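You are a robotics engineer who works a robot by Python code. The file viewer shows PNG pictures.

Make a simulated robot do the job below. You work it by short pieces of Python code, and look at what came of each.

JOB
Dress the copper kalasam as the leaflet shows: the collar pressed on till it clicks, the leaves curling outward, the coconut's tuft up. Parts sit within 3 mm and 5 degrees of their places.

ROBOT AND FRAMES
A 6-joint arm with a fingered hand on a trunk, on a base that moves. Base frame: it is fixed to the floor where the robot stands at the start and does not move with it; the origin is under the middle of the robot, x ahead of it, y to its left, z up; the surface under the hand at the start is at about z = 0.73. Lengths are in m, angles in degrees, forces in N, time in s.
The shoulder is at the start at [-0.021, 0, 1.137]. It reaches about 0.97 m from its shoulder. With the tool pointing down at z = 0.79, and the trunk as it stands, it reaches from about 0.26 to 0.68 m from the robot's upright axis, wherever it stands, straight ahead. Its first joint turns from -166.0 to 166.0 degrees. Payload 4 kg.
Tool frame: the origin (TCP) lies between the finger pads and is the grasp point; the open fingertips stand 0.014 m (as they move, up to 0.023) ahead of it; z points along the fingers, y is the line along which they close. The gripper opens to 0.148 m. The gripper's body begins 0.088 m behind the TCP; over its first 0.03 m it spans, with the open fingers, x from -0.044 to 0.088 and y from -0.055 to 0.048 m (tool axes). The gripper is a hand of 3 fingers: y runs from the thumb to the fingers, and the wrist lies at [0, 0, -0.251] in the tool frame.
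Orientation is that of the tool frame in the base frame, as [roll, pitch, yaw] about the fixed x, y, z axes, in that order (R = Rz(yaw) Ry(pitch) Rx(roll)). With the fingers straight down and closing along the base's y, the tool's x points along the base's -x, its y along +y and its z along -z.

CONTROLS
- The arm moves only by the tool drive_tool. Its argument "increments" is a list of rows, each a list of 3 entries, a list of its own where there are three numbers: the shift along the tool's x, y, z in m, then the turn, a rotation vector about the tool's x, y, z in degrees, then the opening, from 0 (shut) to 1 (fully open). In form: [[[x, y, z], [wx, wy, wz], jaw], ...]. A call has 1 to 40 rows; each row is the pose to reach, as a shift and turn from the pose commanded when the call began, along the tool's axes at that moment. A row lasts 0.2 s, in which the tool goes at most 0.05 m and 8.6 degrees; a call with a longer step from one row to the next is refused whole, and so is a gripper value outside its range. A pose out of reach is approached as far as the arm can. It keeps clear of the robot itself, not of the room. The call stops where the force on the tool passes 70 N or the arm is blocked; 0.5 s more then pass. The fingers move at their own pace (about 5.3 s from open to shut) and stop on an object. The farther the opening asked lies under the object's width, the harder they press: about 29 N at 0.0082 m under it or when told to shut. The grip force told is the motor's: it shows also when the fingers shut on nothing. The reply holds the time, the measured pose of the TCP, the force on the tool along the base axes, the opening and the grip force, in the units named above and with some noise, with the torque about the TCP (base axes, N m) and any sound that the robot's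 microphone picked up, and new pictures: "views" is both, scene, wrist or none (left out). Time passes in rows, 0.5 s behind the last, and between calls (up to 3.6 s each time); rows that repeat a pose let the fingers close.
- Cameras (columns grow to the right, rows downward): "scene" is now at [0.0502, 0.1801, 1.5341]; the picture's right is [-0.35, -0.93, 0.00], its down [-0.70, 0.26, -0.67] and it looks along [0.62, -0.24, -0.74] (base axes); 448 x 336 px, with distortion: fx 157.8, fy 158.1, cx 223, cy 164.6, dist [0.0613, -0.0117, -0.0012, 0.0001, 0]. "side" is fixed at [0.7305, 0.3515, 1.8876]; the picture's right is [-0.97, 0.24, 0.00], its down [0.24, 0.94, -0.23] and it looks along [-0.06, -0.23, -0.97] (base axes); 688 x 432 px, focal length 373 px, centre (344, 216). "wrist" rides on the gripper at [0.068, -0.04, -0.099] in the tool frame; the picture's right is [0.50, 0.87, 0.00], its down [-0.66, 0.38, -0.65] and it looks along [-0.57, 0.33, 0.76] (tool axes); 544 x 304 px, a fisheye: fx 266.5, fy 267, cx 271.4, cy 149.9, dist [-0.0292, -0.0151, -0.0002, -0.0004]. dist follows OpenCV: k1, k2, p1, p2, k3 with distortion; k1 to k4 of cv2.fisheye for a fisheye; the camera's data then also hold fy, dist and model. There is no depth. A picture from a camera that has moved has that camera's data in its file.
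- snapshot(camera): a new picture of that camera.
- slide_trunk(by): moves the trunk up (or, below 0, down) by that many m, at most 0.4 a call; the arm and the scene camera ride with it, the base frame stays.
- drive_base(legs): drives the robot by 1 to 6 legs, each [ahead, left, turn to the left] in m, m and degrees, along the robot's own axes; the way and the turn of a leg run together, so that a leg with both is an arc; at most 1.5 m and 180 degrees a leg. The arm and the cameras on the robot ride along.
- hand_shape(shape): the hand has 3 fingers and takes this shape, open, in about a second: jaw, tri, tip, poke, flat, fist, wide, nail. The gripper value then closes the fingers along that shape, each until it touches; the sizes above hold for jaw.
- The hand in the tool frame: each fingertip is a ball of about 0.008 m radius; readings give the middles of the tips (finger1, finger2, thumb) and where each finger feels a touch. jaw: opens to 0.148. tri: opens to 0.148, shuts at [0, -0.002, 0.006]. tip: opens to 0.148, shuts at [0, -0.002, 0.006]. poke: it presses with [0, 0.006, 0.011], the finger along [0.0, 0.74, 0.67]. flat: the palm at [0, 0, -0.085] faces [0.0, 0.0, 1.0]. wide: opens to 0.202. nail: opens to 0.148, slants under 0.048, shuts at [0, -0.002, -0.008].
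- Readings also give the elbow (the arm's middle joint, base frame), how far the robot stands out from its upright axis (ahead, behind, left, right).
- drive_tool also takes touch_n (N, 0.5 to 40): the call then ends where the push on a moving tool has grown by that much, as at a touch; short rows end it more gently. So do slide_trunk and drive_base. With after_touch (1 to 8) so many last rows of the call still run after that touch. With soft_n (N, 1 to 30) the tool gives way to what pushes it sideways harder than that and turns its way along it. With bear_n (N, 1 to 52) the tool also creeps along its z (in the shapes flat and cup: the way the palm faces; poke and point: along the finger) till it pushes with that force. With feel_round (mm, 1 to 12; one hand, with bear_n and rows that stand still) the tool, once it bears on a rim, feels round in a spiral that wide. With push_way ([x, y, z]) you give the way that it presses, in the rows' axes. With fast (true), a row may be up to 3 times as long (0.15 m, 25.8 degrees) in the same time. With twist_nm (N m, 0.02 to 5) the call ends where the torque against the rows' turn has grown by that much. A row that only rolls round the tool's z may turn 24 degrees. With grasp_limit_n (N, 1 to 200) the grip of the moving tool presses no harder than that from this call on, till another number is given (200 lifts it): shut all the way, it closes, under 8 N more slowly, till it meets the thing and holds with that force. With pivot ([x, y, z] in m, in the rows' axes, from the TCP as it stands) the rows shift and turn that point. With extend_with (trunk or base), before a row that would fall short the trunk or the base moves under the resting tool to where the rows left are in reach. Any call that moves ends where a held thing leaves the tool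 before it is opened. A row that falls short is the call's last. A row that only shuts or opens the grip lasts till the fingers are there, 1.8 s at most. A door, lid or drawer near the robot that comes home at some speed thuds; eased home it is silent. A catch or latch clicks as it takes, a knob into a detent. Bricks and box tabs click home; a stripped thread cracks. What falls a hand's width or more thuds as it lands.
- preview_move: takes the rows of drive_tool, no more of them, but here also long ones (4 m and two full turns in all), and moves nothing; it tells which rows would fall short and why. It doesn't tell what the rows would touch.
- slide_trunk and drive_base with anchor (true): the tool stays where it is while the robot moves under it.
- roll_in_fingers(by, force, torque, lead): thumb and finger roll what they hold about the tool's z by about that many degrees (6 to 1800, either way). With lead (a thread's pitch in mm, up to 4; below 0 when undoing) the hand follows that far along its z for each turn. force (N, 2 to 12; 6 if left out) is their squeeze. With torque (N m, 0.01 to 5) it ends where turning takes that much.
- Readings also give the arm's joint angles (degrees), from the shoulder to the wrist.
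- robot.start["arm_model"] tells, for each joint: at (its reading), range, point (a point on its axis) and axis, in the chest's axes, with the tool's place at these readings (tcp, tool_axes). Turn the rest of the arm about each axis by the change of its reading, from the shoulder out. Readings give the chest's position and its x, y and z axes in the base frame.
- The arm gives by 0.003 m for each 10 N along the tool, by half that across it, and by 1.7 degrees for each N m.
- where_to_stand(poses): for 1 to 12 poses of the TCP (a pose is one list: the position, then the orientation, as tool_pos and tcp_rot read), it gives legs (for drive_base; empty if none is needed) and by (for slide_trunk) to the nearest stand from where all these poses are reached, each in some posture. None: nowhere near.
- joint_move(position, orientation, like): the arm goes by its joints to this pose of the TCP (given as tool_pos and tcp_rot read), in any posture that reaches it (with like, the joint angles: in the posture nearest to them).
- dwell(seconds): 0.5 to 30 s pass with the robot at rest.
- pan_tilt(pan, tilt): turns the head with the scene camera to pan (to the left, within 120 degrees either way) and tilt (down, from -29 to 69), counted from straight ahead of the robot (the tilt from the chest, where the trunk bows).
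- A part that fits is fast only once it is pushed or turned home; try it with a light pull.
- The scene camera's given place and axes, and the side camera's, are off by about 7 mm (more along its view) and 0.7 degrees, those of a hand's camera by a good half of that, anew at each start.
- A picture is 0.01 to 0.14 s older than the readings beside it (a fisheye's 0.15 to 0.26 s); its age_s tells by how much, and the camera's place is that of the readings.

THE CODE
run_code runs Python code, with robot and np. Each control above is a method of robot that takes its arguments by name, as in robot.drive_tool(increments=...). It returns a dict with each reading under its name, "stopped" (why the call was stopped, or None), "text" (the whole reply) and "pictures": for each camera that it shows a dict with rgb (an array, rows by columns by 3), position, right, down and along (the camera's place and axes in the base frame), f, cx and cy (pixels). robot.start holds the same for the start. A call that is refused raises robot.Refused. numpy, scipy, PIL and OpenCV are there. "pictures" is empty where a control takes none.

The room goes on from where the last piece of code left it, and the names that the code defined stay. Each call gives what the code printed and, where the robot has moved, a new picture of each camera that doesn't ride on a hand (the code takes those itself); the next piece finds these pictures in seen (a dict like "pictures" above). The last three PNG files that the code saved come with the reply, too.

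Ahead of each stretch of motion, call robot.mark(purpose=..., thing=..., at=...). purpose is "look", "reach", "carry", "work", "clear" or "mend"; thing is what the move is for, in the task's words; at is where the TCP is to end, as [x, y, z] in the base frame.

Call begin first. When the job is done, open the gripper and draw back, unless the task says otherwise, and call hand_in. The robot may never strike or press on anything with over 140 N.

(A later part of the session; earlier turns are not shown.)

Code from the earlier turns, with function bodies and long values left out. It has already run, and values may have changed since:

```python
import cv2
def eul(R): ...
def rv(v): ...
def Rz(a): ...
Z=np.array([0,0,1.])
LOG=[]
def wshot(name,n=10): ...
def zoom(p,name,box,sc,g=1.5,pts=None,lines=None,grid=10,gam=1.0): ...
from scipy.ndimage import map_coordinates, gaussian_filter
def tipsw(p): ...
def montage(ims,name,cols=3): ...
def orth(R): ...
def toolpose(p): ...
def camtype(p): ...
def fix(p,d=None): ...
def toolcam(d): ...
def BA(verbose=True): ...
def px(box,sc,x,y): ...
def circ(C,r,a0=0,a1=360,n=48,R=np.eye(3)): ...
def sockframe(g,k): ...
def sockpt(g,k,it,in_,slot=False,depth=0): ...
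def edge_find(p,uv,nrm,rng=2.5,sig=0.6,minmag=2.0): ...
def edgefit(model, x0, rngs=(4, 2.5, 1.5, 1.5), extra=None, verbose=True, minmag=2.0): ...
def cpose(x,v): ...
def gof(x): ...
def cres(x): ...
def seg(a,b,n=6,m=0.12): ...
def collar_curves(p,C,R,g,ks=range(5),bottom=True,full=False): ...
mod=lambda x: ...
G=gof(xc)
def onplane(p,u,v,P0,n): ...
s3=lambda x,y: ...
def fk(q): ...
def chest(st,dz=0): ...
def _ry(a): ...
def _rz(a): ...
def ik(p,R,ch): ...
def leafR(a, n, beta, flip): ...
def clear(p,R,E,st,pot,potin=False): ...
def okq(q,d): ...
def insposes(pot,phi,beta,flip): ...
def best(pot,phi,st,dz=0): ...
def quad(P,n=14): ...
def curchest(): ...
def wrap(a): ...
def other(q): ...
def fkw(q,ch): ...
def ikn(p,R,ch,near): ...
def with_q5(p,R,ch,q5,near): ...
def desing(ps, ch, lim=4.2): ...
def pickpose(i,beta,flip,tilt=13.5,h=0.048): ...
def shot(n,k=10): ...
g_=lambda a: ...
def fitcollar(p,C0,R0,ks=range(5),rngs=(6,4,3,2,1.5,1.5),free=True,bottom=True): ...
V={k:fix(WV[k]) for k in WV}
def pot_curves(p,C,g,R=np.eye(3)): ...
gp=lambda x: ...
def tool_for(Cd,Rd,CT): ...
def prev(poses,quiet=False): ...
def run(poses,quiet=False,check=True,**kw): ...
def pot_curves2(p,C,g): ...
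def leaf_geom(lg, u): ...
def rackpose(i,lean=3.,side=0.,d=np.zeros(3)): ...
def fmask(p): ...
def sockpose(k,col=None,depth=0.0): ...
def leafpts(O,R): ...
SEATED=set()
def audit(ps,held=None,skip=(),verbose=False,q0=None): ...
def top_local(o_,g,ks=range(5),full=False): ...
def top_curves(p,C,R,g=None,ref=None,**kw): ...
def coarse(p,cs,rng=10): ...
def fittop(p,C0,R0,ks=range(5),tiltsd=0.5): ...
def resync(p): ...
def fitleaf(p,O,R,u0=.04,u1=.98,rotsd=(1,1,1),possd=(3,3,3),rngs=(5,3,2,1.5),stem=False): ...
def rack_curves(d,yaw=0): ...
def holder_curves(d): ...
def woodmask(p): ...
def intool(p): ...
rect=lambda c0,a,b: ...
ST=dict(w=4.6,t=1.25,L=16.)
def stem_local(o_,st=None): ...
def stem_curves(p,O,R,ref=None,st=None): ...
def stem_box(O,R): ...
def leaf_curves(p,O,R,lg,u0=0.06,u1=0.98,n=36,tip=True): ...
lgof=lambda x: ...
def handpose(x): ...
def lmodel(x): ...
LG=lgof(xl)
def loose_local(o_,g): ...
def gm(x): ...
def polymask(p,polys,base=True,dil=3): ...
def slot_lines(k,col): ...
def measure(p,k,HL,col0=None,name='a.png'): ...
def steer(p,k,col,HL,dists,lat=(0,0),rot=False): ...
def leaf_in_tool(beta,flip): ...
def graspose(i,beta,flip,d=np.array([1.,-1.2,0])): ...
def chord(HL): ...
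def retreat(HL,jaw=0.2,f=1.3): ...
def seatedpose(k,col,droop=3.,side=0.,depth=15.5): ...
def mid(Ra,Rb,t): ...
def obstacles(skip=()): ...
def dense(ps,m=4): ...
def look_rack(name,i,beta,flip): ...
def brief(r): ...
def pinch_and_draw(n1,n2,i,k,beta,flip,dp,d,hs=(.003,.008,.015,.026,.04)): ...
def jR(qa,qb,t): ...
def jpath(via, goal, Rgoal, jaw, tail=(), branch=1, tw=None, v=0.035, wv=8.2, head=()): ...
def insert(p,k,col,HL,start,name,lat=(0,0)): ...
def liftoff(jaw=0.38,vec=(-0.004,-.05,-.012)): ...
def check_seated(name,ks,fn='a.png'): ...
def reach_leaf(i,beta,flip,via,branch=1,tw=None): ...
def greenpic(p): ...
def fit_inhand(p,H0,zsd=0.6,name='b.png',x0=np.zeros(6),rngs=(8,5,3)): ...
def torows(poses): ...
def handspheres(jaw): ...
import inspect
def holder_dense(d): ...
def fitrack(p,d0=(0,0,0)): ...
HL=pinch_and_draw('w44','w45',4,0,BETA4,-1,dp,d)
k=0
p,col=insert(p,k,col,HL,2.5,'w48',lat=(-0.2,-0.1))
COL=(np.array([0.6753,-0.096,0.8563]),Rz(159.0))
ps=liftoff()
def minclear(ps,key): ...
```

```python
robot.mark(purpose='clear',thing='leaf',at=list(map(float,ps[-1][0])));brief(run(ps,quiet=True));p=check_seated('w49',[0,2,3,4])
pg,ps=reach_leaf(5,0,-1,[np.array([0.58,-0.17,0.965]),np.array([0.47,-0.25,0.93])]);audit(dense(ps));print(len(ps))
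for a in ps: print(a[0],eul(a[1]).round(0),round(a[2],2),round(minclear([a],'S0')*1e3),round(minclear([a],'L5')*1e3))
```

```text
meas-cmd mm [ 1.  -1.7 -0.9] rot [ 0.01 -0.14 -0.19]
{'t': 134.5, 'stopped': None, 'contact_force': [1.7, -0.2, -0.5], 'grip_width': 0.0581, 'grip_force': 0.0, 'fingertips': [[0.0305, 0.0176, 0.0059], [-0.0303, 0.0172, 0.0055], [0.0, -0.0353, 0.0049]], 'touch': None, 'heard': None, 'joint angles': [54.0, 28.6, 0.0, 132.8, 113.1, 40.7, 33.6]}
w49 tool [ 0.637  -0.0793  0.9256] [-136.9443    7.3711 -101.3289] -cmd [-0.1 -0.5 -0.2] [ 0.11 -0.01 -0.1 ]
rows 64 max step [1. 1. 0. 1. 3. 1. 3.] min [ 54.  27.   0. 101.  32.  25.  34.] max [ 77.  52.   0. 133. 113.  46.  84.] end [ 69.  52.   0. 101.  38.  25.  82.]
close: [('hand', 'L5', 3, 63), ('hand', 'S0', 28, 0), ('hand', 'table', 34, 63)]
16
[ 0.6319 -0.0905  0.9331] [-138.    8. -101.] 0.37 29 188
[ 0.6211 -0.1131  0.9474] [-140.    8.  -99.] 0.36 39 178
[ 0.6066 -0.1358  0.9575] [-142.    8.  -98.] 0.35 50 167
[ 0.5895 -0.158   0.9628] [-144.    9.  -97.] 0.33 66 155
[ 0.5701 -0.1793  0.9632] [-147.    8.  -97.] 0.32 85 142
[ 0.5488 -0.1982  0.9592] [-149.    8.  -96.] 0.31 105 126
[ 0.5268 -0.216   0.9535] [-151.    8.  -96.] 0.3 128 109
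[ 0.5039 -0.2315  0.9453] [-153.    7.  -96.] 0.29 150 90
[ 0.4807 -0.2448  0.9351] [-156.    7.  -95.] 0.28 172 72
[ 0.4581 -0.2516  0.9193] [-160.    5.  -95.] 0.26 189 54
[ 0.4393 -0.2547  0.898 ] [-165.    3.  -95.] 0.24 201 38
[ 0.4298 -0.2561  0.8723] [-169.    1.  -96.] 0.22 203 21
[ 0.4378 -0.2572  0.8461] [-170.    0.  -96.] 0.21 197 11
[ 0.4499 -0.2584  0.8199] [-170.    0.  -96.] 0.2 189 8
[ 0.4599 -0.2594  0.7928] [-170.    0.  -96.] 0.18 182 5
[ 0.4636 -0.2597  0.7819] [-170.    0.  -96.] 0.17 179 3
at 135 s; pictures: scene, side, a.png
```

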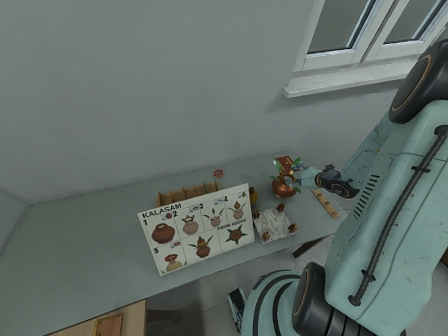

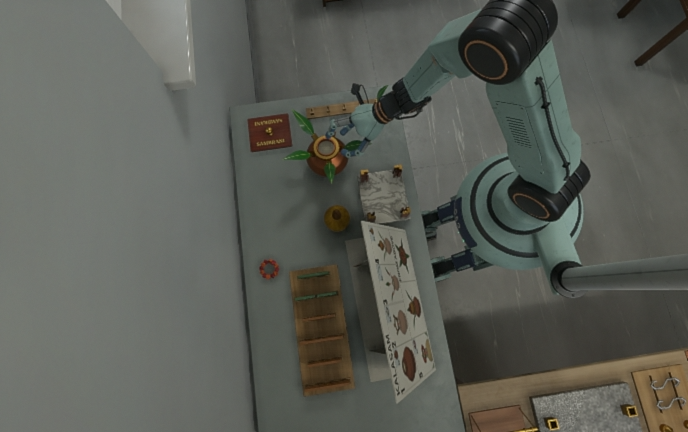

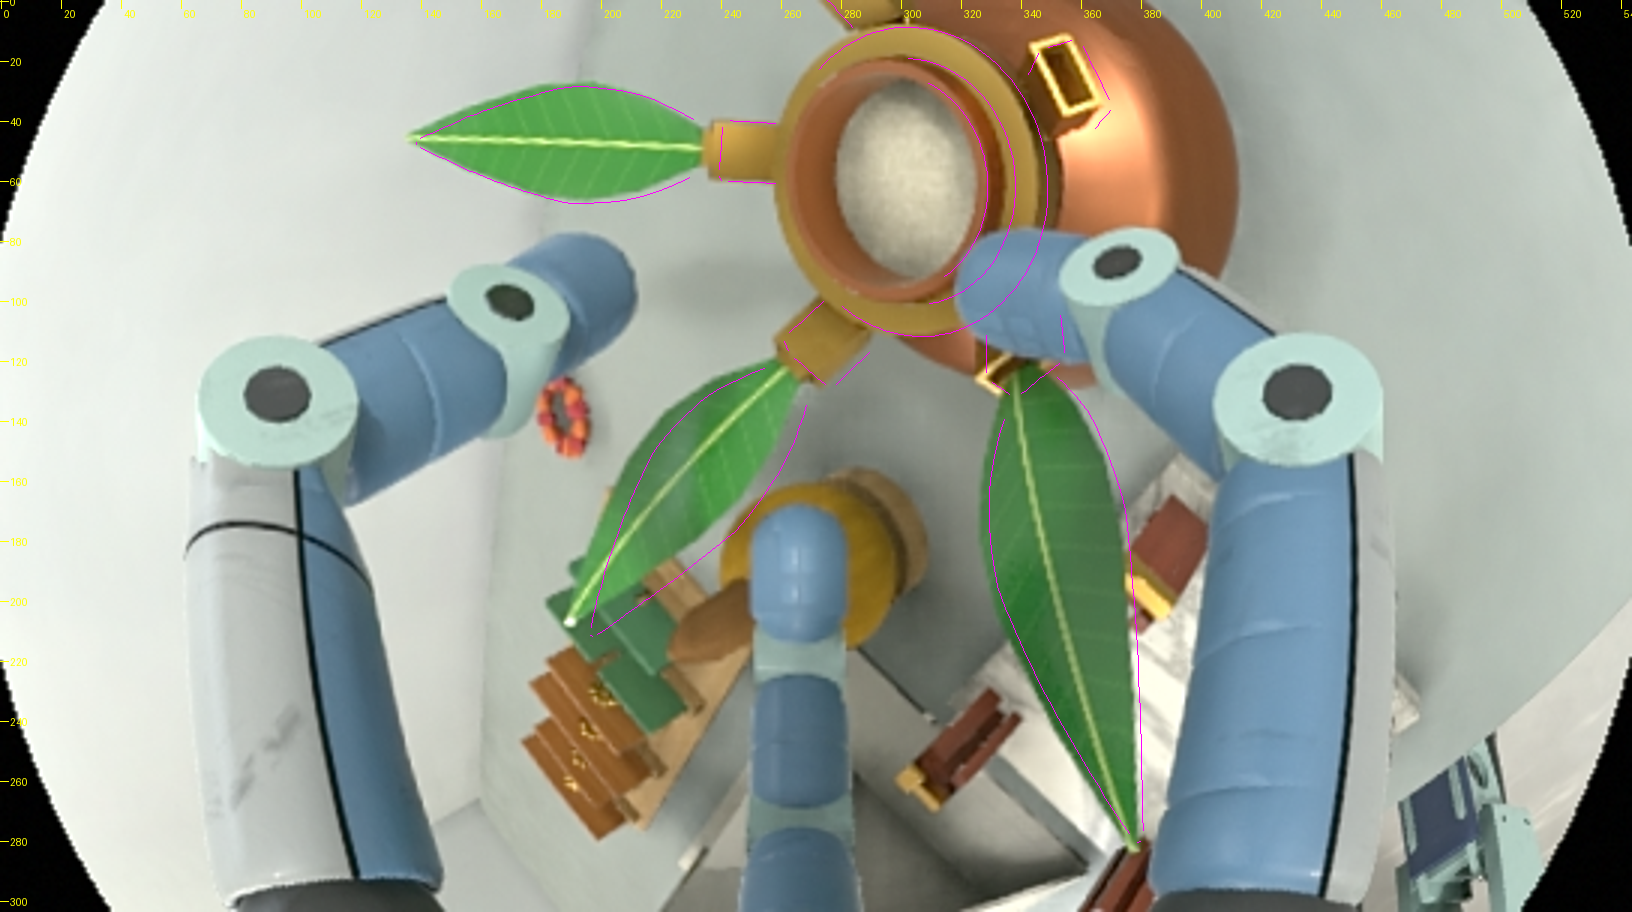

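```python
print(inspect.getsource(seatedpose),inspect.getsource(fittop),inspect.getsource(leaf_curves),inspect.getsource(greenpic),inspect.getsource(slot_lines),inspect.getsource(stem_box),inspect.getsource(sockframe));print(G,LG)
CV={}
for n in ['w41','w42','w46','w47','w48','w49']:
    fmask(V[n]);c0=COL if n!='w41' else (np.array([0.678,-0.0958,0.8568]),COL[1])
    CV[n]=fittop(V[n],c0[0]+coarse(V[n],top_curves(V[n],*c0),6),c0[1]);print(n,CV[n][0],eul(CV[n][1]))
```

```text
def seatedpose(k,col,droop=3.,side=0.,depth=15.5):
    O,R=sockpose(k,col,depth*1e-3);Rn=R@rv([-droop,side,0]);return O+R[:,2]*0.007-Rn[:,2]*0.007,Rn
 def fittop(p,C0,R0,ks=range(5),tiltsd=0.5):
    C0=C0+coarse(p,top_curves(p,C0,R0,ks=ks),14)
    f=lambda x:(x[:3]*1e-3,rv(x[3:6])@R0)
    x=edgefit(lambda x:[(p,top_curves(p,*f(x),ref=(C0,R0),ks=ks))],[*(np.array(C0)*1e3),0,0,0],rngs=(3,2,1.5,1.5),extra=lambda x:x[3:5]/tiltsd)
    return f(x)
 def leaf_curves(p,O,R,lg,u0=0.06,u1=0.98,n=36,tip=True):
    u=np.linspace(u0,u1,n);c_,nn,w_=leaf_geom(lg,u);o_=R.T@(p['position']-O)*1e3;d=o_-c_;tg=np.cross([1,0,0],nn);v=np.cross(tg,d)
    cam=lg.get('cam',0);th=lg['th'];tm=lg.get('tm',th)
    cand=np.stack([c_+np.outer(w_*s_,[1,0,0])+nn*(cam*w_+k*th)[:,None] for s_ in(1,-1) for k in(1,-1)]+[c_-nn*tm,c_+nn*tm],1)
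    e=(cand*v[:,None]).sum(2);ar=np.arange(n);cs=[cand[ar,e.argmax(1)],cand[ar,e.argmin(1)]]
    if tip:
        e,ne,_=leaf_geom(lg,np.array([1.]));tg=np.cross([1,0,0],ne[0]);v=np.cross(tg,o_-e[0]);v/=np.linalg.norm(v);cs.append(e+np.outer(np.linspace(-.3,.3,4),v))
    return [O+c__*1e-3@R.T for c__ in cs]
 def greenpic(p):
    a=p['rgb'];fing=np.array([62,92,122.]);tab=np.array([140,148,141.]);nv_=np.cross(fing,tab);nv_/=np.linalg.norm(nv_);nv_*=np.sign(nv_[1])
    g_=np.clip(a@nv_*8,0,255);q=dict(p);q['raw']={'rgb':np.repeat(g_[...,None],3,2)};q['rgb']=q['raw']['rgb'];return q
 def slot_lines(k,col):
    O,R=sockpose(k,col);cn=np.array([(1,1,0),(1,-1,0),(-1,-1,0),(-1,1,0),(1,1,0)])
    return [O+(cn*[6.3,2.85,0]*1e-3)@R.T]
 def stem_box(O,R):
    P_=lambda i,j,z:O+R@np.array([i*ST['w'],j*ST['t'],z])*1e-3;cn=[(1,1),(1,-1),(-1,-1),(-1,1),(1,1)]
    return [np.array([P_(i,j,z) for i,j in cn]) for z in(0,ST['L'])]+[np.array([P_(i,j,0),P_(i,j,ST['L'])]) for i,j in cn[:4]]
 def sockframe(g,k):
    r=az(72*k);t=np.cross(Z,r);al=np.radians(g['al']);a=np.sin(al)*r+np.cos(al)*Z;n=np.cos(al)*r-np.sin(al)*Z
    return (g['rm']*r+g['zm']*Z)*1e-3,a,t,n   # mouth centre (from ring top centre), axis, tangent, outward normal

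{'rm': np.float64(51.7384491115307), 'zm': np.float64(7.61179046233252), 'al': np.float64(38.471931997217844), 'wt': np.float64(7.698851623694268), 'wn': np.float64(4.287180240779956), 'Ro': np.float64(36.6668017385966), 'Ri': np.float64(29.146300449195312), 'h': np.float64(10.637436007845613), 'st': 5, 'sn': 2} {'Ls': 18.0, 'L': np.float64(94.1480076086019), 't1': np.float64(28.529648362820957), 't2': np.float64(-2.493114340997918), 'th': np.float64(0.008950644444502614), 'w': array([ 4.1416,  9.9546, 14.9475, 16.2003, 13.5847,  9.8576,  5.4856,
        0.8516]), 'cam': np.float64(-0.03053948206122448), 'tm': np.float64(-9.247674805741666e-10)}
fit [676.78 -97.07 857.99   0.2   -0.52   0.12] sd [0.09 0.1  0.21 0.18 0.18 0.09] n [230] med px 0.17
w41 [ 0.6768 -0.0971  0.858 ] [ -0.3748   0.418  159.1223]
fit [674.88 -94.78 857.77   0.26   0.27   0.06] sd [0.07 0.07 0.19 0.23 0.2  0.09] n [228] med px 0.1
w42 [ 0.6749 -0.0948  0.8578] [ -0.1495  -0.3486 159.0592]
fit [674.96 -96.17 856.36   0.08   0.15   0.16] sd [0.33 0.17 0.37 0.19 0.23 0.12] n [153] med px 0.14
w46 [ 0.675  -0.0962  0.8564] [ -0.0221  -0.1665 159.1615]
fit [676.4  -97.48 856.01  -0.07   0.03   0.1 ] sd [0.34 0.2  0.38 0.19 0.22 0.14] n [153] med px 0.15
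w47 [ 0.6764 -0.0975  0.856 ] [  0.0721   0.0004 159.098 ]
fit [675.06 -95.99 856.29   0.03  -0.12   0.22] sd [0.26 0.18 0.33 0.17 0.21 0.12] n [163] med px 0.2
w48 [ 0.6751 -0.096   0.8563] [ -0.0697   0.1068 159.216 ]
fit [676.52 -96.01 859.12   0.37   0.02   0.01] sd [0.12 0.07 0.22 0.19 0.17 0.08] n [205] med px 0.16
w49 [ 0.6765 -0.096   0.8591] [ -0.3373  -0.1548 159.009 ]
at 135 s; pictures: none, as the robot has not moved
```

```python
def lpose(k,col,x):
    O,R=sockpose(k,col,x[3]*1e-3);Rn=R@rv([-x[0],x[1],x[2]]);return O+R[:,2]*0.007-Rn[:,2]*0.007,Rn
def leafmask(p):
    raw=p['raw'];fmask(p);a=gaussian_filter(raw['rgb'],(.7,.7,0));g=(a[...,1]>a[...,0]*1.2)&(a[...,1]>a[...,2]*1.3)
    raw['mask']=raw['mask']|~(cv2.dilate(g.astype(np.uint8),np.ones((13,13),np.uint8))>0)
def fitleaf(k,names,x0=(4.2,0,0,15.5)):
    for n in names: leafmask(V[n])
    cols={n:(CV[n][0],Rz(159.1)) for n in names}
    return edgefit(lambda x:[(V[n],leaf_curves(V[n],*lpose(k,cols[n],x),LG,.1,.98,40)) for n in names],x0,rngs=(8,5,3,2,1.5),extra=lambda x:[x[2]/3,(x[3]-15.5)/1])
LF={}
for k_,names in [(0,['w49']),(2,['w42','w41']),(3,['w42','w48','w49','w41']),(4,['w42','w46','w49','w41'])]:
    LF[k_]=fitleaf(k_,names);print(k_,'total',np.linalg.norm(LF[k_][:3]).round(2))
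montage([zoom(V[n],None,(0,0,544,304),3,grid=20,g=1.6,gam=.8,lines=sum([leaf_curves(V[n],*lpose(k_,(CV[n][0],Rz(159.1)),LF[k_]),LG) for k_ in LF],[])) for n in ['w49','w41']],'a.png',1)
```

```text
fit [ 4.92 -0.32 -1.   15.6 ] sd [0.67 0.45 0.49 0.19] n [79] med px 0.2
0 total 5.03
fit [ 4.73  1.04  2.85 15.22] sd [0.47 0.23 1.13 0.35] n [56, 62] med px 0.19
2 total 5.62
fit [ 4.42  1.14  0.1  15.5 ] sd [0.1  0.07 0.36 0.12] n [77, 83, 81, 78] med px 0.25
3 total 4.56
fit [ 5.16  3.6  -0.47 15.15] sd [0.19 0.12 0.25 0.13] n [21, 32, 76, 82] med px 0.26
4 total 6.31
at 135 s; pictures: a.png
```

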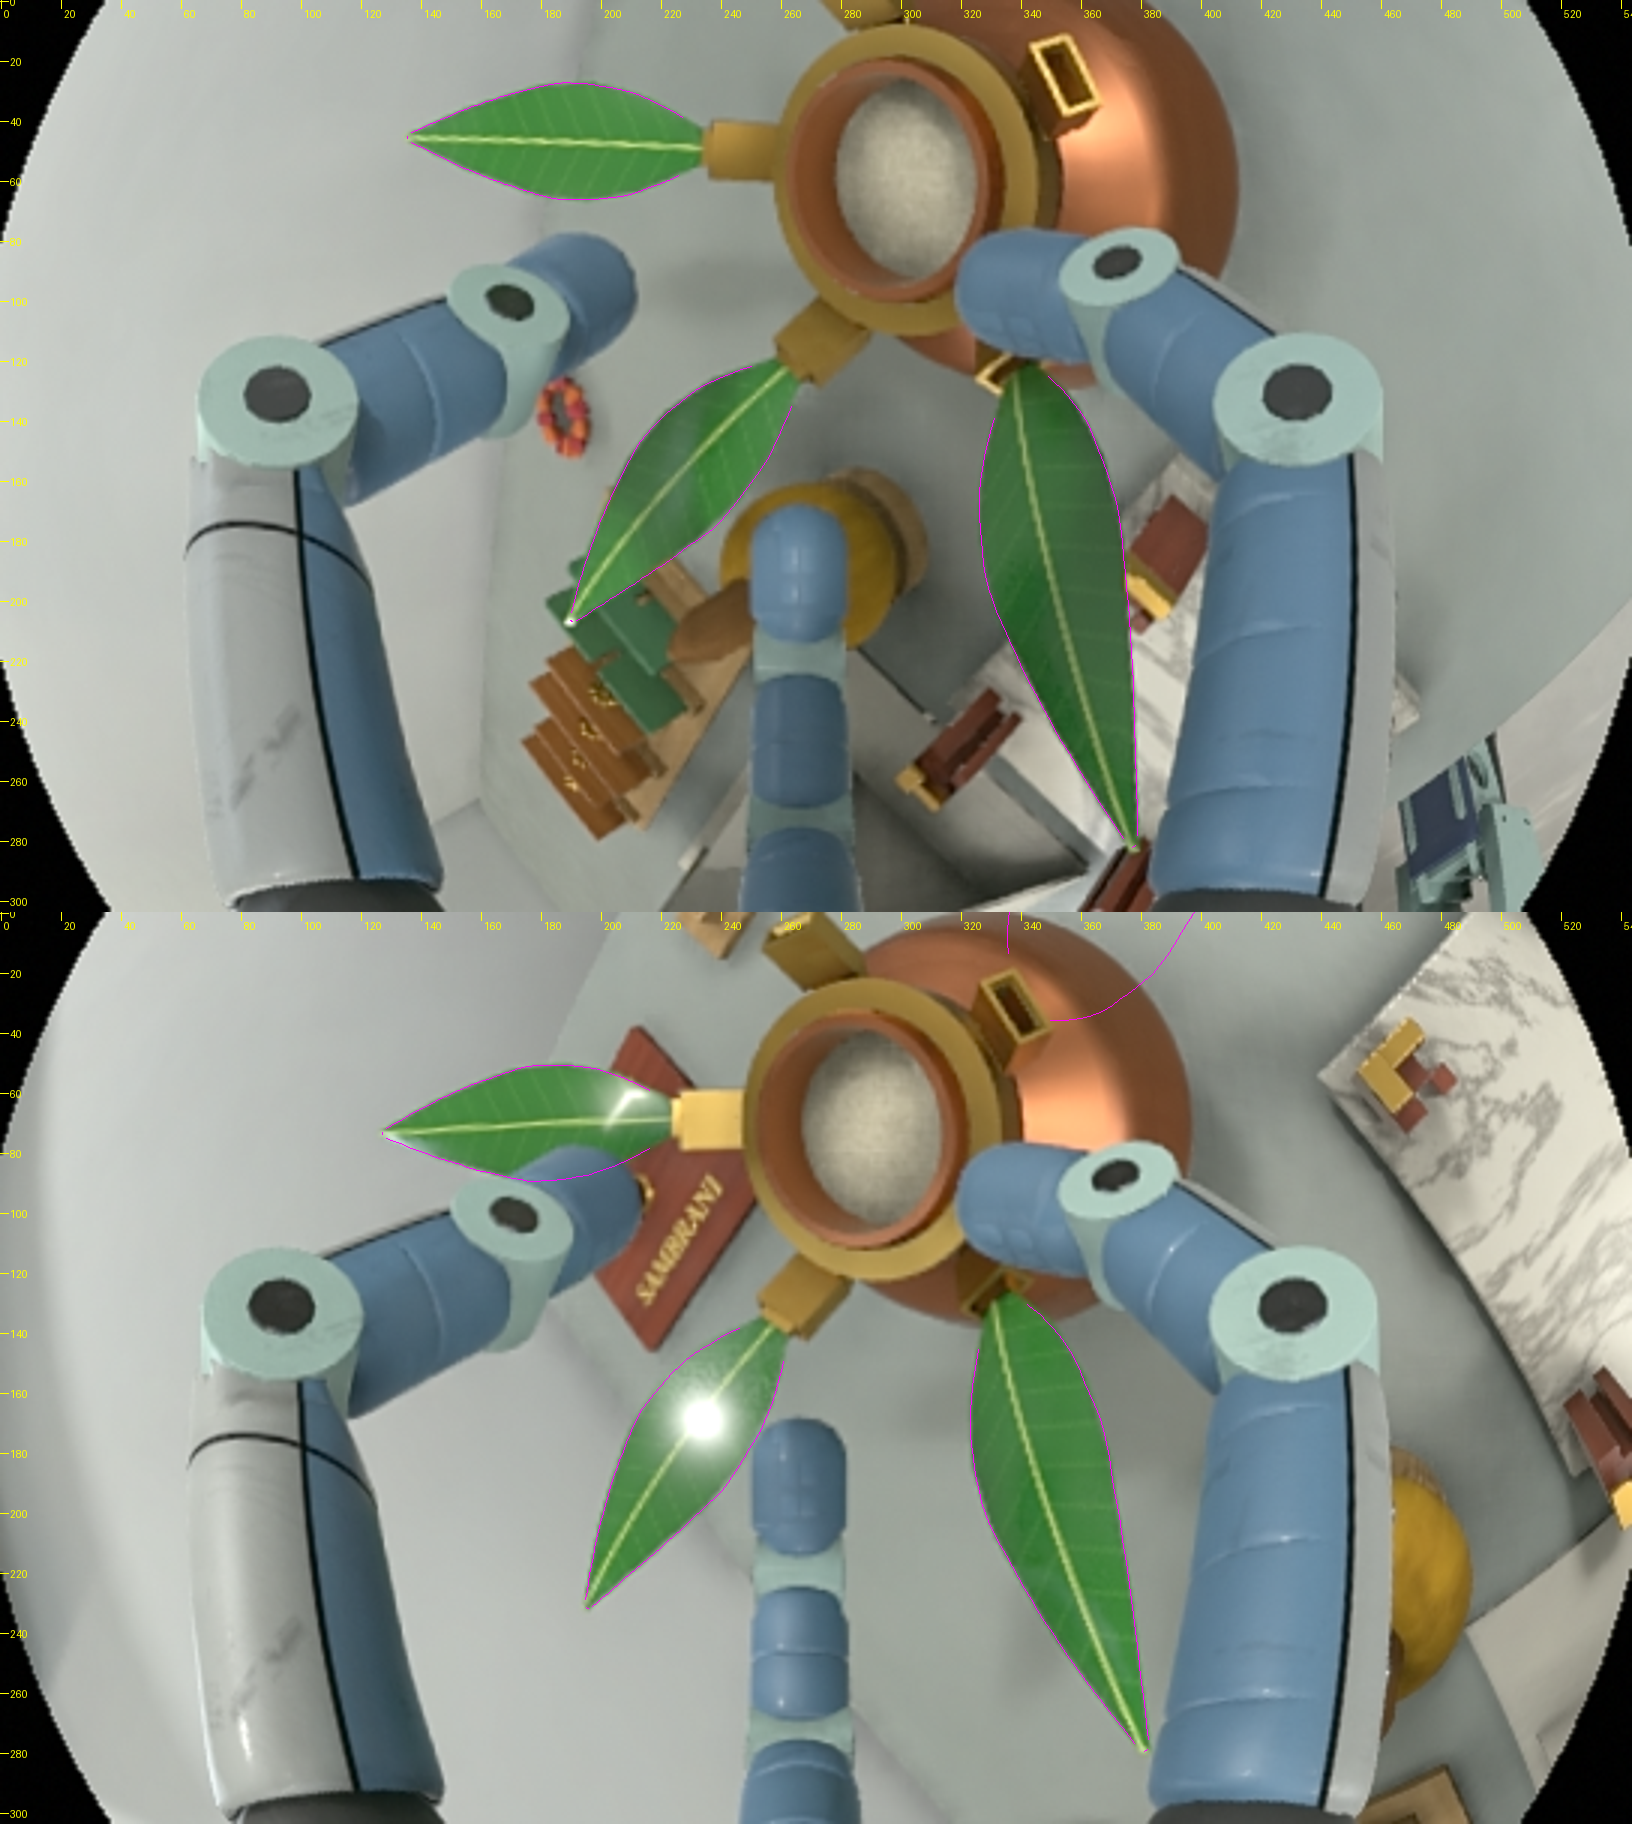

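```python
print(ST)
for r in LOG: print(r.get('t'),r.get('tool_pos'),r.get('contact_force'),r.get('grip_width'),r.get('heard'),(r.get('stopped') or '')[:60])
```

```text
{'w': np.float64(4.99691504090419), 't': np.float64(1.3751760651293765), 'L': 16.0}
3.9 [0.5491, -0.1345, 0.8992] [0.1, 0.6, -0.4] 0.127 None 
5.3 [0.5874, -0.1274, 0.8043] [-0.1, 0.6, -0.5] 0.127 None 
7.7 [0.6186, -0.0048, 0.9594] [-0.2, 0.6, -0.4] 0.1069 None 
11.1 [0.9071, -0.0202, 0.8951] [0.7, 0.1, 0.5] 0.1069 None 
13.4 [0.9097, -0.0207, 0.8424] [-0.7, -0.1, -2.2] 0.065 None 
15.7 [0.906, -0.0192, 0.8654] [0.4, -0.4, -12.8] 0.0648 None 
18.3 [0.679, -0.0974, 0.8522] [0.6, -0.1, -12.4] 0.0647 None 
19.4 [0.6806, -0.0966, 0.8428] [-0.5, 0.6, -9.5] 0.0648 None 
21.7 [0.6806, -0.0968, 0.8403] [0.7, 0.1, 0.1] 0.0924 None 
22.9 [0.6739, -0.0975, 0.9005] [0.4, 0.6, 0.2] 0.1044 None 
25.2 [0.5233, -0.1195, 0.7771] [0.4, 0.3, 0.9] 0.1045 None 
28.4 [0.5219, -0.1167, 0.7465] [-0.3, -1.1, 0.3] 0.1017 None stopped in row 12: the force on the tool changed by as much 
29.7 [0.5222, -0.1198, 0.7464] [-0.4, 0.5, 1.1] 0.076 None 
30.7 [0.5209, -0.1186, 0.7926] [-0.2, -0.3, -1.3] 0.076 None 
33.4 [0.6655, -0.0887, 0.8845] [-0.2, -0.3, -1.2] 0.0756 None 
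36.6 [0.6643, -0.0925, 0.8604] [-1.2, 1.6, 0.0] 0.0755 snap stopped in row 12: the force on the tool changed by as much 
37.7 [0.6641, -0.0928, 0.8606] [-0.7, 3.0, -2.3] 0.0755 None stopped in row 3: the force on the tool changed by as much a
39.4 [0.6626, -0.0929, 0.8944] [-0.6, 0.8, -0.1] 0.0978 None 
44.2 [0.6487, -0.2738, 0.8626] [-0.5, -0.8, -0.5] 0.0314 None 
45.9 [0.6777, -0.28, 0.7856] [-0.2, -0.2, -0.2] 0.0252 None 
47.8 [0.6801, -0.2821, 0.782] [-1.1, -0.3, -0.1] 0.0013 None 
49.6 [0.6771, -0.2809, 0.8279] [0.3, -0.2, -0.3] 0.0013 None 
53.7 [0.7242, -0.1699, 0.9053] [0.3, 0.0, -0.6] 0.0012 None 
54.9 [0.7225, -0.1643, 0.895] [-0.1, 1.1, -0.5] 0.0012 None 
57.8 [0.7147, -0.156, 0.8828] [0.6, -0.1, -0.3] 0.0012 None stopped in row 12: the force on the tool changed by as much 
59.5 [0.7148, -0.1559, 0.8827] [1.5, -1.9, 0.2] 0.0013 None stopped in row 6: the force on the tool changed by as much a
62.2 [0.757, -0.2264, 0.9375] [0.0, -0.5, 0.2] 0.0325 None 
66.8 [0.6268, -0.2793, 0.781] [0.4, -0.4, 0.2] 0.0256 None 
68.5 [0.6258, -0.2767, 0.7802] [-0.6, 0.1, -0.2] 0.0047 None 
70.0 [0.6246, -0.2767, 0.8197] [1.0, 0.1, 0.1] 0.0046 None 
75.7 [0.7595, -0.0703, 0.902] [0.3, -0.4, 0.2] 0.0046 None 
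76.6 [0.7532, -0.0717, 0.8948] [-0.2, 0.7, -0.8] 0.0046 None 
79.2 [0.7441, -0.0747, 0.8836] [1.5, -0.7, 1.5] 0.0046 None stopped in row 10: the force on the tool changed by as much 
81.8 [0.7145, -0.0825, 0.9251] [0.6, 0.3, 0.1] 0.0571 None 
88.4 [0.5712, -0.2687, 0.7831] [-0.3, -0.4, 0.0] 0.0244 None 
90.4 [0.5703, -0.2732, 0.7814] [-1.8, -0.7, 0.7] 0.0025 None 
91.9 [0.5692, -0.272, 0.8205] [0.2, -0.1, -0.1] 0.0025 None 
99.5 [0.68, -0.0091, 0.9053] [0.2, -0.4, -0.2] 0.0022 None 
100.4 [0.6769, -0.0125, 0.8958] [-0.2, 0.4, 0.2] 0.0022 None 
101.9 [0.6777, -0.0135, 0.894] [-0.4, 0.9, 0.4] 0.0024 None stopped in row 5: the force on the tool changed by as much a
105.1 [0.6762, -0.0254, 0.8831] [0.5, 3.3, 0.6] 0.0025 None stopped in row 12: the force on the tool changed by as much 
107.8 [0.6751, -0.0537, 0.927] [0.0, 0.3, -0.1] 0.0568 None 
110.7 [0.6331, -0.126, 0.9703] [0.4, 0.1, 0.5] 0.0447 None 
116.4 [0.6314, -0.1259, 0.9693] [0.6, 0.8, -0.6] 0.0447 None 
122.6 [0.5168, -0.2641, 0.7812] [0.2, 0.7, 0.0] 0.0267 None 
124.5 [0.5173, -0.2663, 0.7807] [0.0, 0.7, 0.2] 0.0008 None 
126.0 [0.5137, -0.2666, 0.8203] [-0.2, 0.5, -0.5] 0.0007 None 
128.4 [0.5953, -0.0629, 0.9062] [0.9, 0.6, 0.6] 0.0007 None 
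129.3 [0.5979, -0.0694, 0.8971] [0.2, -0.3, -0.1] 0.0007 None 
131.9 [0.6095, -0.0725, 0.883] [-0.8, 0.5, -0.1] 0.0008 None stopped in row 10: the force on the tool changed by as much 
134.5 [0.6381, -0.0805, 0.9249] [1.7, -0.2, -0.5] 0.0581 None
at 135 s; pictures: none, as the robot has not moved
```

```python
pg,ps=reach_leaf(5,0,-1,[np.array([0.57,-0.18,0.945]),np.array([0.465,-0.25,0.925])]);off=np.array([-.0015,-.0003,-.001])
ps=[(a+off*(j+1)/len(ps),b,max(c,.185)) for j,(a,b,c) in enumerate(ps)];audit(dense(ps))
assert minclear(dense(ps),'S0')>0.02 and minclear(dense(ps),'L5')>0.002
robot.mark(purpose='reach',thing='leaf',at=list(map(float,pg+off)))
brief(run(ps,quiet=True))
dp,d=look_rack('w50',5,0,-1)
```

```text
rows 64 max step [1. 1. 0. 1. 3. 1. 2.] min [ 54.  28.   0. 101.  32.  25.  34.] max [ 77.  52.   0. 133. 113.  46.  84.] end [ 69.  52.   0. 101.  38.  25.  82.]
close: [('hand', 'L5', 6, 63), ('hand', 'S0', 25, 4), ('hand', 'table', 33, 63), ('hand', 'pot', 39, 0)]
meas-cmd mm [-2.   0.2 -0.2] rot [-0.4   0.04 -0.08]
{'t': 138.2, 'stopped': None, 'contact_force': [0.4, 0.8, -0.5], 'grip_width': 0.0281, 'grip_force': 0.1, 'fingertips': [[0.0194, 0.0111, 0.0063], [-0.0185, 0.0102, 0.0065], [0.0008, -0.0218, 0.0056]], 'touch': None, 'heard': None, 'joint angles': [69.8, 51.7, 0.0, 101.3, 38.3, 24.8, 81.1]}
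w50 tool [ 0.4613 -0.2602  0.7821] [-170.3229   -0.2638  -95.663 ] -cmd [-0.8 -0.2  1.2] [-0.25  0.15 -0.14]
fit [-1.29 -1.45 -0.74 -0.08] sd [0.11 0.11 0.2  0.04] n [95, 89] med px 0.22
fit [-0.45 -1.45 -0.69  5.53 -0.24] sd [0.14 0.23 0.14 0.24 0.29] n [94] med px 0.22
correction [ 0.8305  0.0703 -0.8624] in tool [-0.1559 -0.663   0.9872]
at 138 s; pictures: scene, side, a.png
```

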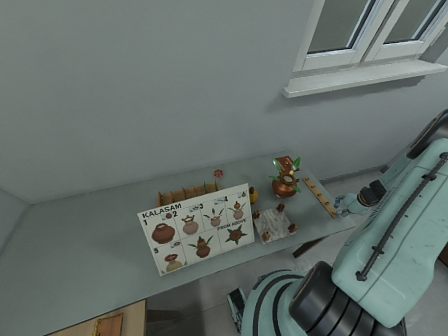

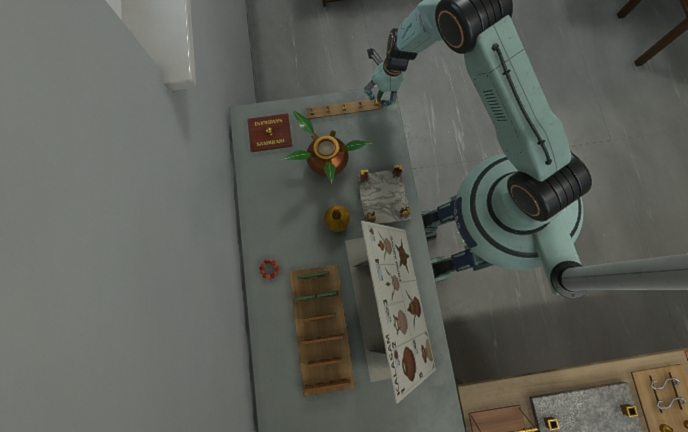

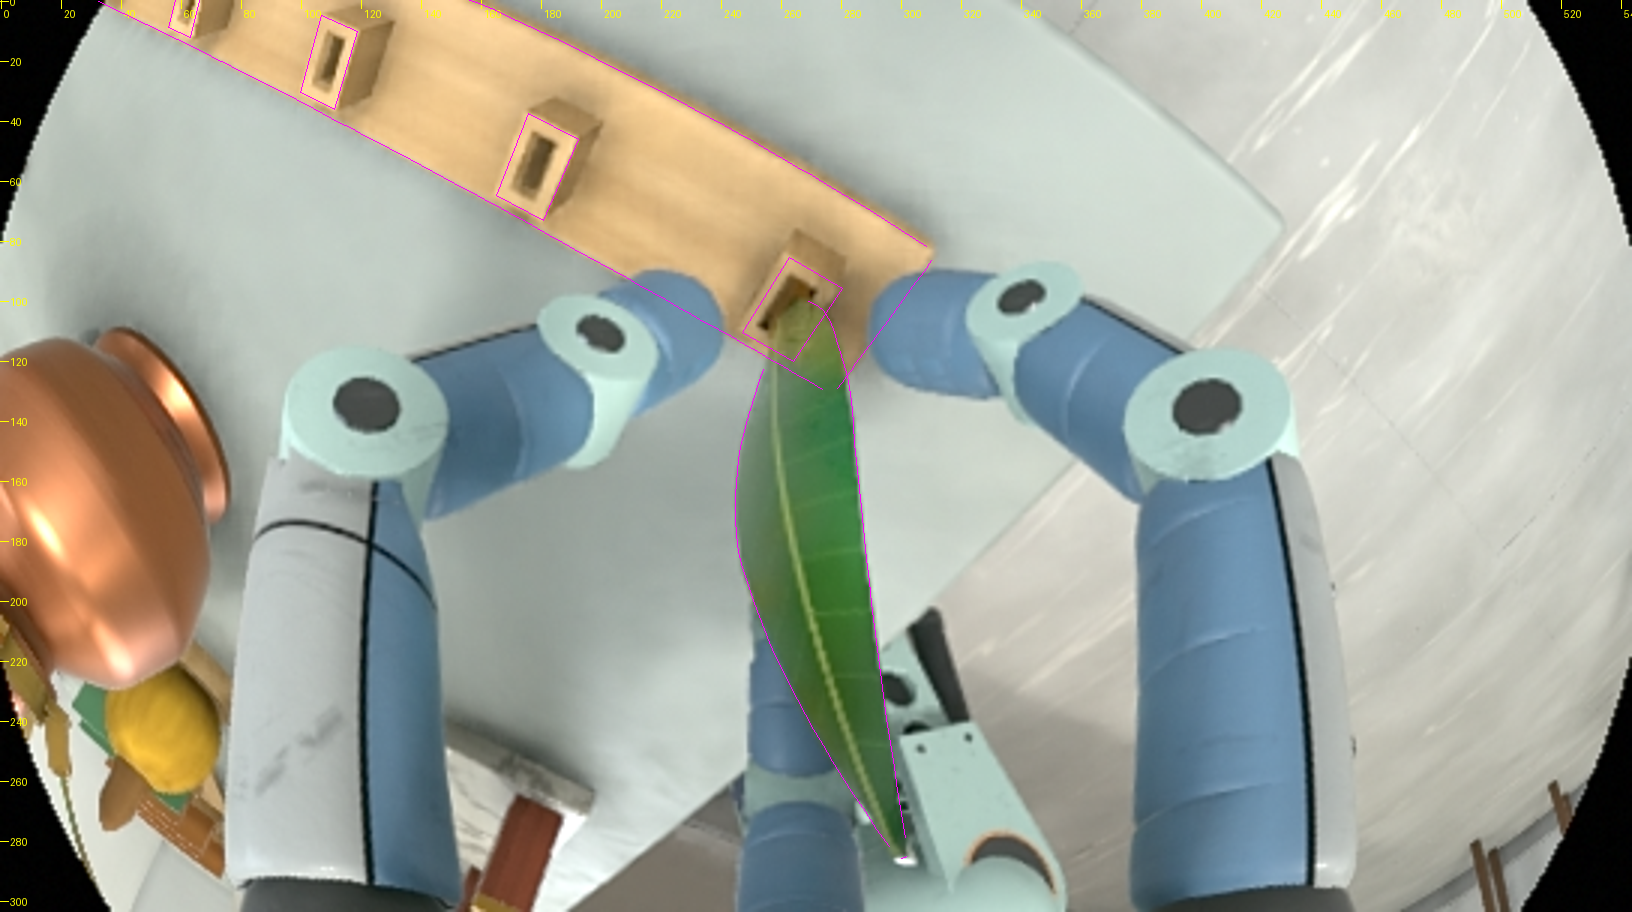

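```python
HL=pinch_and_draw('w51','w52',5,1,0,-1,dp,d)
k=1;pp,Rp=tool_for(*sockpose(k,depth=-0.012),HL);aS=sockpose(k)[1][:,2];print(pp,eul(Rp),pp-.251*Rp[:,2])
ps=jpath([np.array([0.51,-0.235,0.9])],pp+aS*0.008+Z*0.008,Rp,0,tail=[(pp,Rp,0)]);audit(dense(ps),held=HL);print(len(ps));prev(ps)
```

```text
meas-cmd mm [-0.8 -0.2  1.7] rot [-0.4   0.04 -0.08]
{'t': 139.9, 'stopped': None, 'contact_force': [-0.7, 0.2, 0.7], 'grip_width': 0.0013, 'grip_force': 28.8, 'fingertips': [[0.0045, 0.0049, 0.0049], [-0.0046, 0.0037, 0.0055], [0.0002, -0.0086, 0.0052]], 'touch': [None, None, [0.0, -0.0025, 0.0052]], 'heard': None, 'joint angles': [69.6, 51.6, 0.0, 101.3, 38.3, 24.8, 81.2]}
w51 tool [ 0.4623 -0.261   0.782 ] [-170.2523   -0.2225  -95.6387] -cmd [-0.4 -1.   1.7] [-0.22  0.07 -0.12]
fit [-1.27 -2.64 -1.1   0.01] sd [0.08 0.1  0.17 0.04] n [97, 88] med px 0.22
expected [ 0.1405  1.2026 44.0195] [ 0.   0.1 43. ]
meas-cmd mm [-0.6 -0.6  1.9] rot [-0.4   0.04 -0.08]
{'t': 141.4, 'stopped': None, 'contact_force': [0.2, 0.8, 0.4], 'grip_width': 0.0012, 'grip_force': 28.8, 'fingertips': [[0.0045, 0.0049, 0.0049], [-0.0046, 0.0037, 0.0055], [0.0002, -0.0086, 0.0052]], 'touch': [None, None, [0.0001, -0.0027, 0.0049]], 'heard': None, 'joint angles': [70.3, 46.4, 0.0, 103.2, 34.3, 27.7, 85.0]}
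w52 tool [ 0.4605 -0.2607  0.8214] [-170.1571   -0.2493  -95.6815] -cmd [-0.1 -0.9  1.2] [-0.25 -0.02 -0.16]
fit [ 1.37 -0.46  1.01 -0.16  0.73 -2.16] sd [0.38 0.24 0.27 0.31 0.35 0.29] n [61, 40] med px 0.13
tip in tool [-0.7589  0.5887 43.0374] axis [-0.0087 -0.0593 -0.9982]
[ 0.6212 -0.1647  0.9058] [-138.1546   -0.8957  -37.0755] [ 0.5179 -0.2966  1.0927]
rows 40 max step [1. 0. 0. 1. 1. 2. 2.] min [63. 44.  0. 85. 34. 28. 35.] max [ 72.  51.   0. 103.  46.  72.  85.] end [63. 51.  0. 85. 46. 71. 35.]
close: [('held', 'pot', 7, 39), ('hand', 'pot', 38, 39)]
10
every row is in reach
at 141 s; pictures: scene, side, b.png
```

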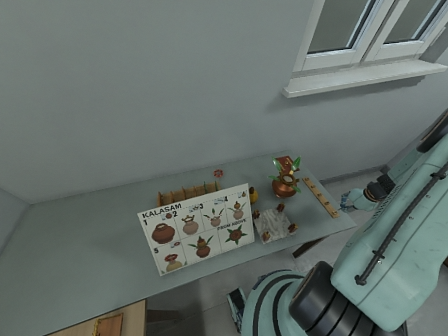

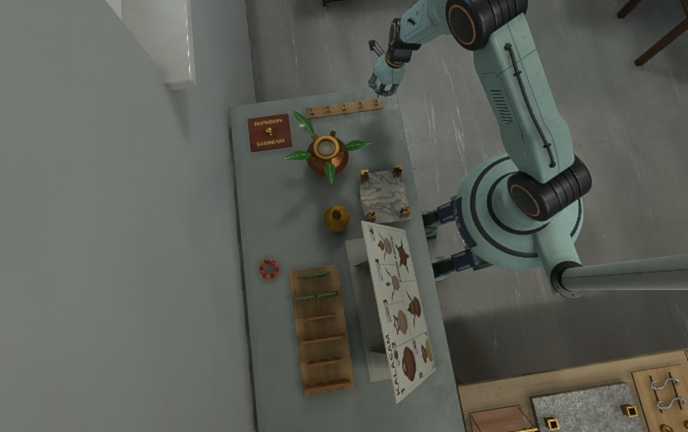

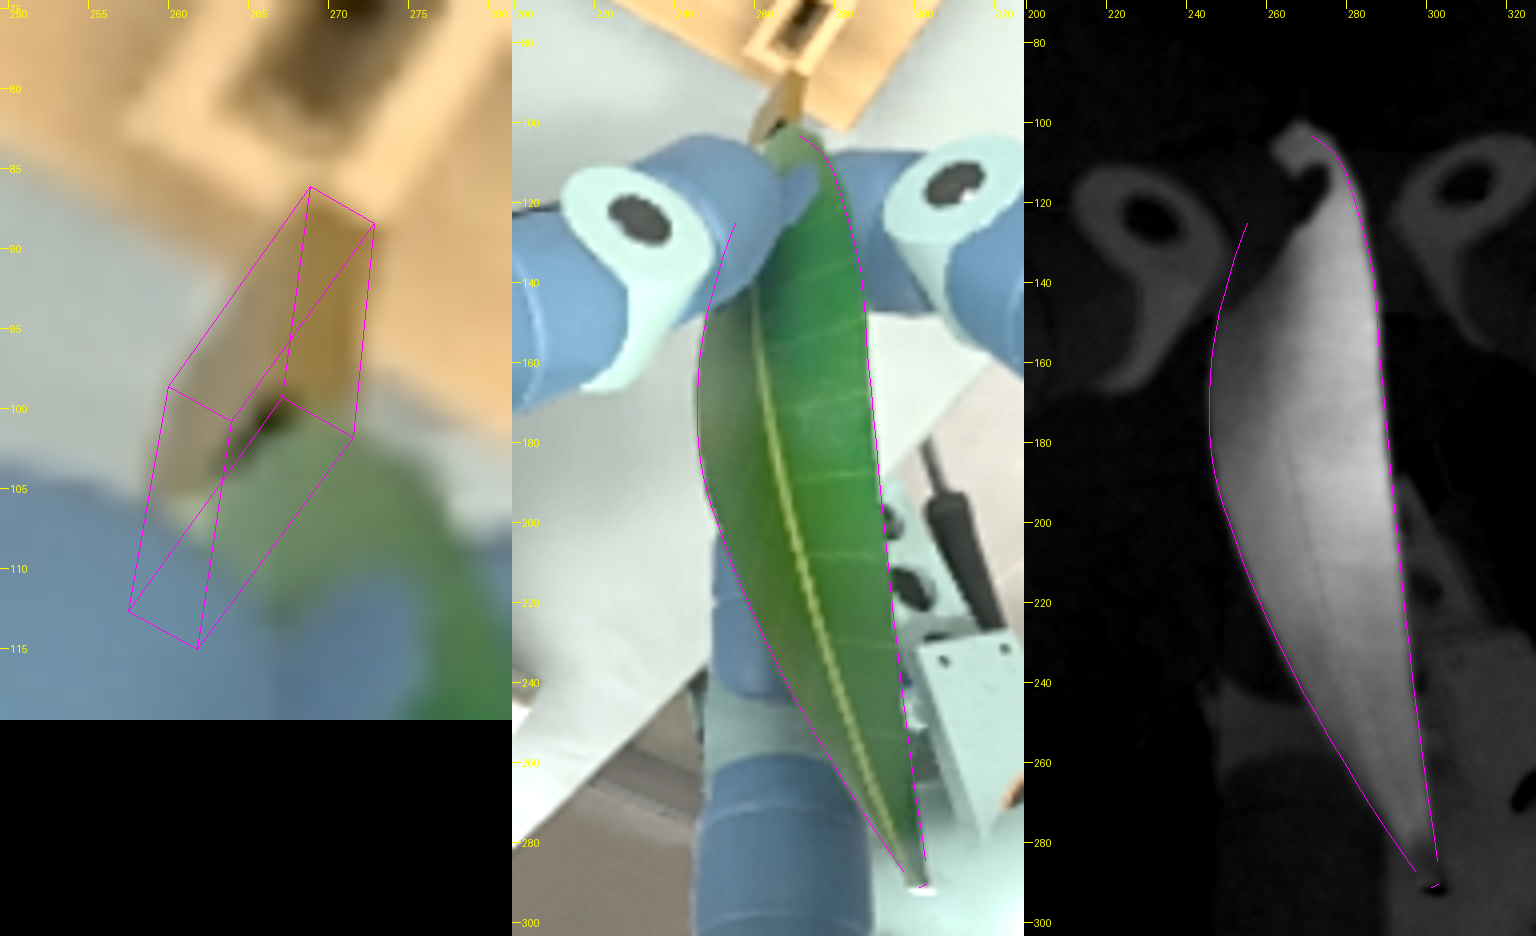

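```python
brief(run(ps,quiet=True));p=shot('w53');col=measure(p,k,HL)
```

```text
meas-cmd mm [ 1.3  1.2 -0.9] rot [ 0.34 -0.14 -0.12]
{'t': 144.0, 'stopped': None, 'contact_force': [0.4, 0.8, 0.2], 'grip_width': 0.0012, 'grip_force': 29.1, 'fingertips': [[0.0045, 0.0049, 0.0049], [-0.0046, 0.0037, 0.0055], [0.0, -0.0068, 0.0051]], 'touch': [None, None, [-0.0002, -0.0031, 0.0048]], 'heard': None, 'joint angles': [62.6, 50.7, 0.0, 85.2, 46.5, 70.9, 35.1]}
w53 tool [ 0.6228 -0.1635  0.9056] [-137.9698   -0.8625  -37.1191] -cmd [ 1.6  1.2 -0.2] [ 0.17 -0.08 -0.04]
fit [676.74 -98.74 857.62  -0.12  -0.33  -0.32] sd [0.06 0.26 0.34 0.22 0.22 0.12] n [181] med px 0.15
collar [676.738  -98.7389 857.6182] [ -0.0043   0.3477 158.6803]
stem tip in socket frame (t,n,axis) mm [ 2.01 -1.79  8.95] rot [-0.07 -0.46 -0.01]
at 144 s; pictures: scene, side, a.png
```

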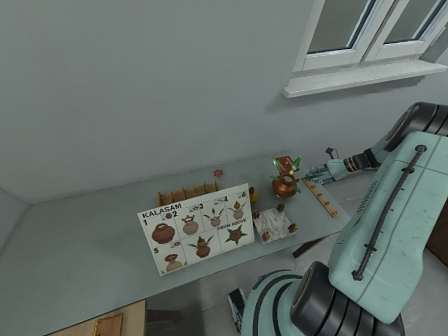

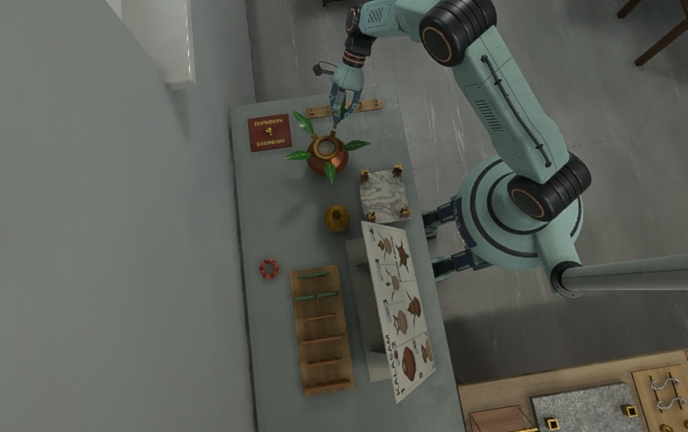

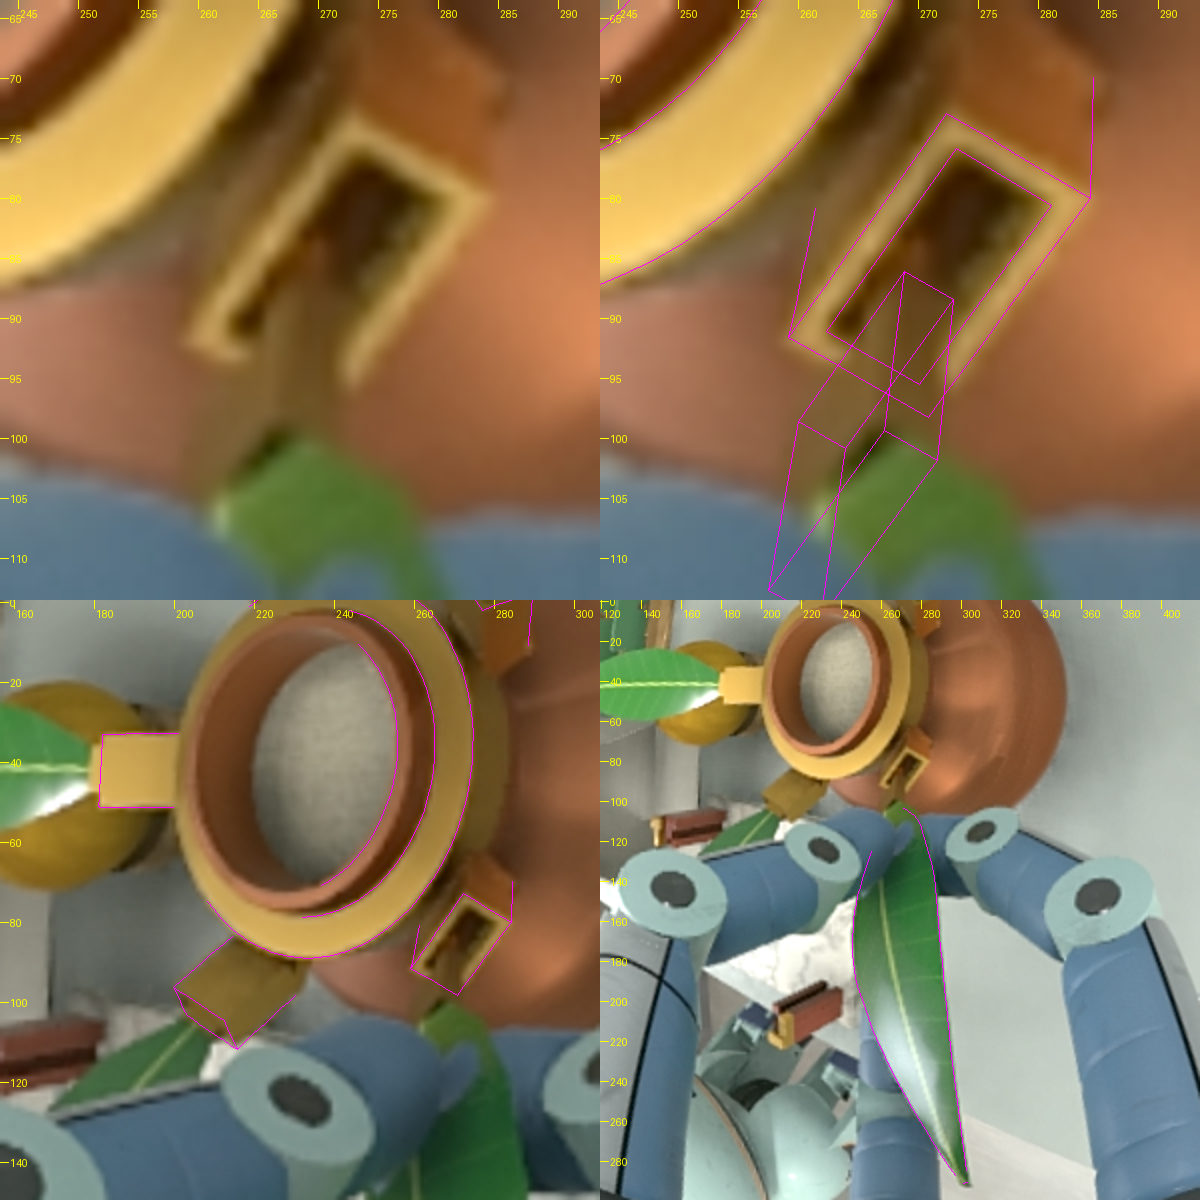

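```python
CV['w53']=col
brief(run(steer(p,k,col,HL,[7,4.5,3]),quiet=True));p=shot('w54');col=measure(p,k,HL,(col[0],COL[1]));CV['w54']=col
```

```text
meas-cmd mm [-0.2  1.4  0.6] rot [ 0.28 -0.22 -0.22]
{'t': 144.9, 'stopped': None, 'contact_force': [-0.3, 1.0, -0.2], 'grip_width': 0.0012, 'grip_force': 28.8, 'fingertips': [[0.0045, 0.0049, 0.0049], [-0.0046, 0.0037, 0.0055], [0.0, -0.0068, 0.0051]], 'touch': [None, None, [-0.0003, -0.0031, 0.0055]], 'heard': None, 'joint angles': [62.4, 51.2, 0.0, 85.0, 46.8, 70.6, 35.0]}
w54 tool [ 0.6246 -0.1638  0.8997] [-137.999    -0.9076  -37.2035] -cmd [ 0.3  0.4 -0.3] [ 0.12 -0.1  -0.13]
fit [676.22 -98.3  856.86  -0.06   0.24  -0.05] sd [0.05 0.26 0.33 0.2  0.23 0.1 ] n [179] med px 0.18
collar [676.2161 -98.2973 856.8584] [  0.1465  -0.2039 158.9454]
stem tip in socket frame (t,n,axis) mm [-0.01  0.97  4.19] rot [-0.36  0.17  0.04]
at 145 s; pictures: scene, side, a.png
```

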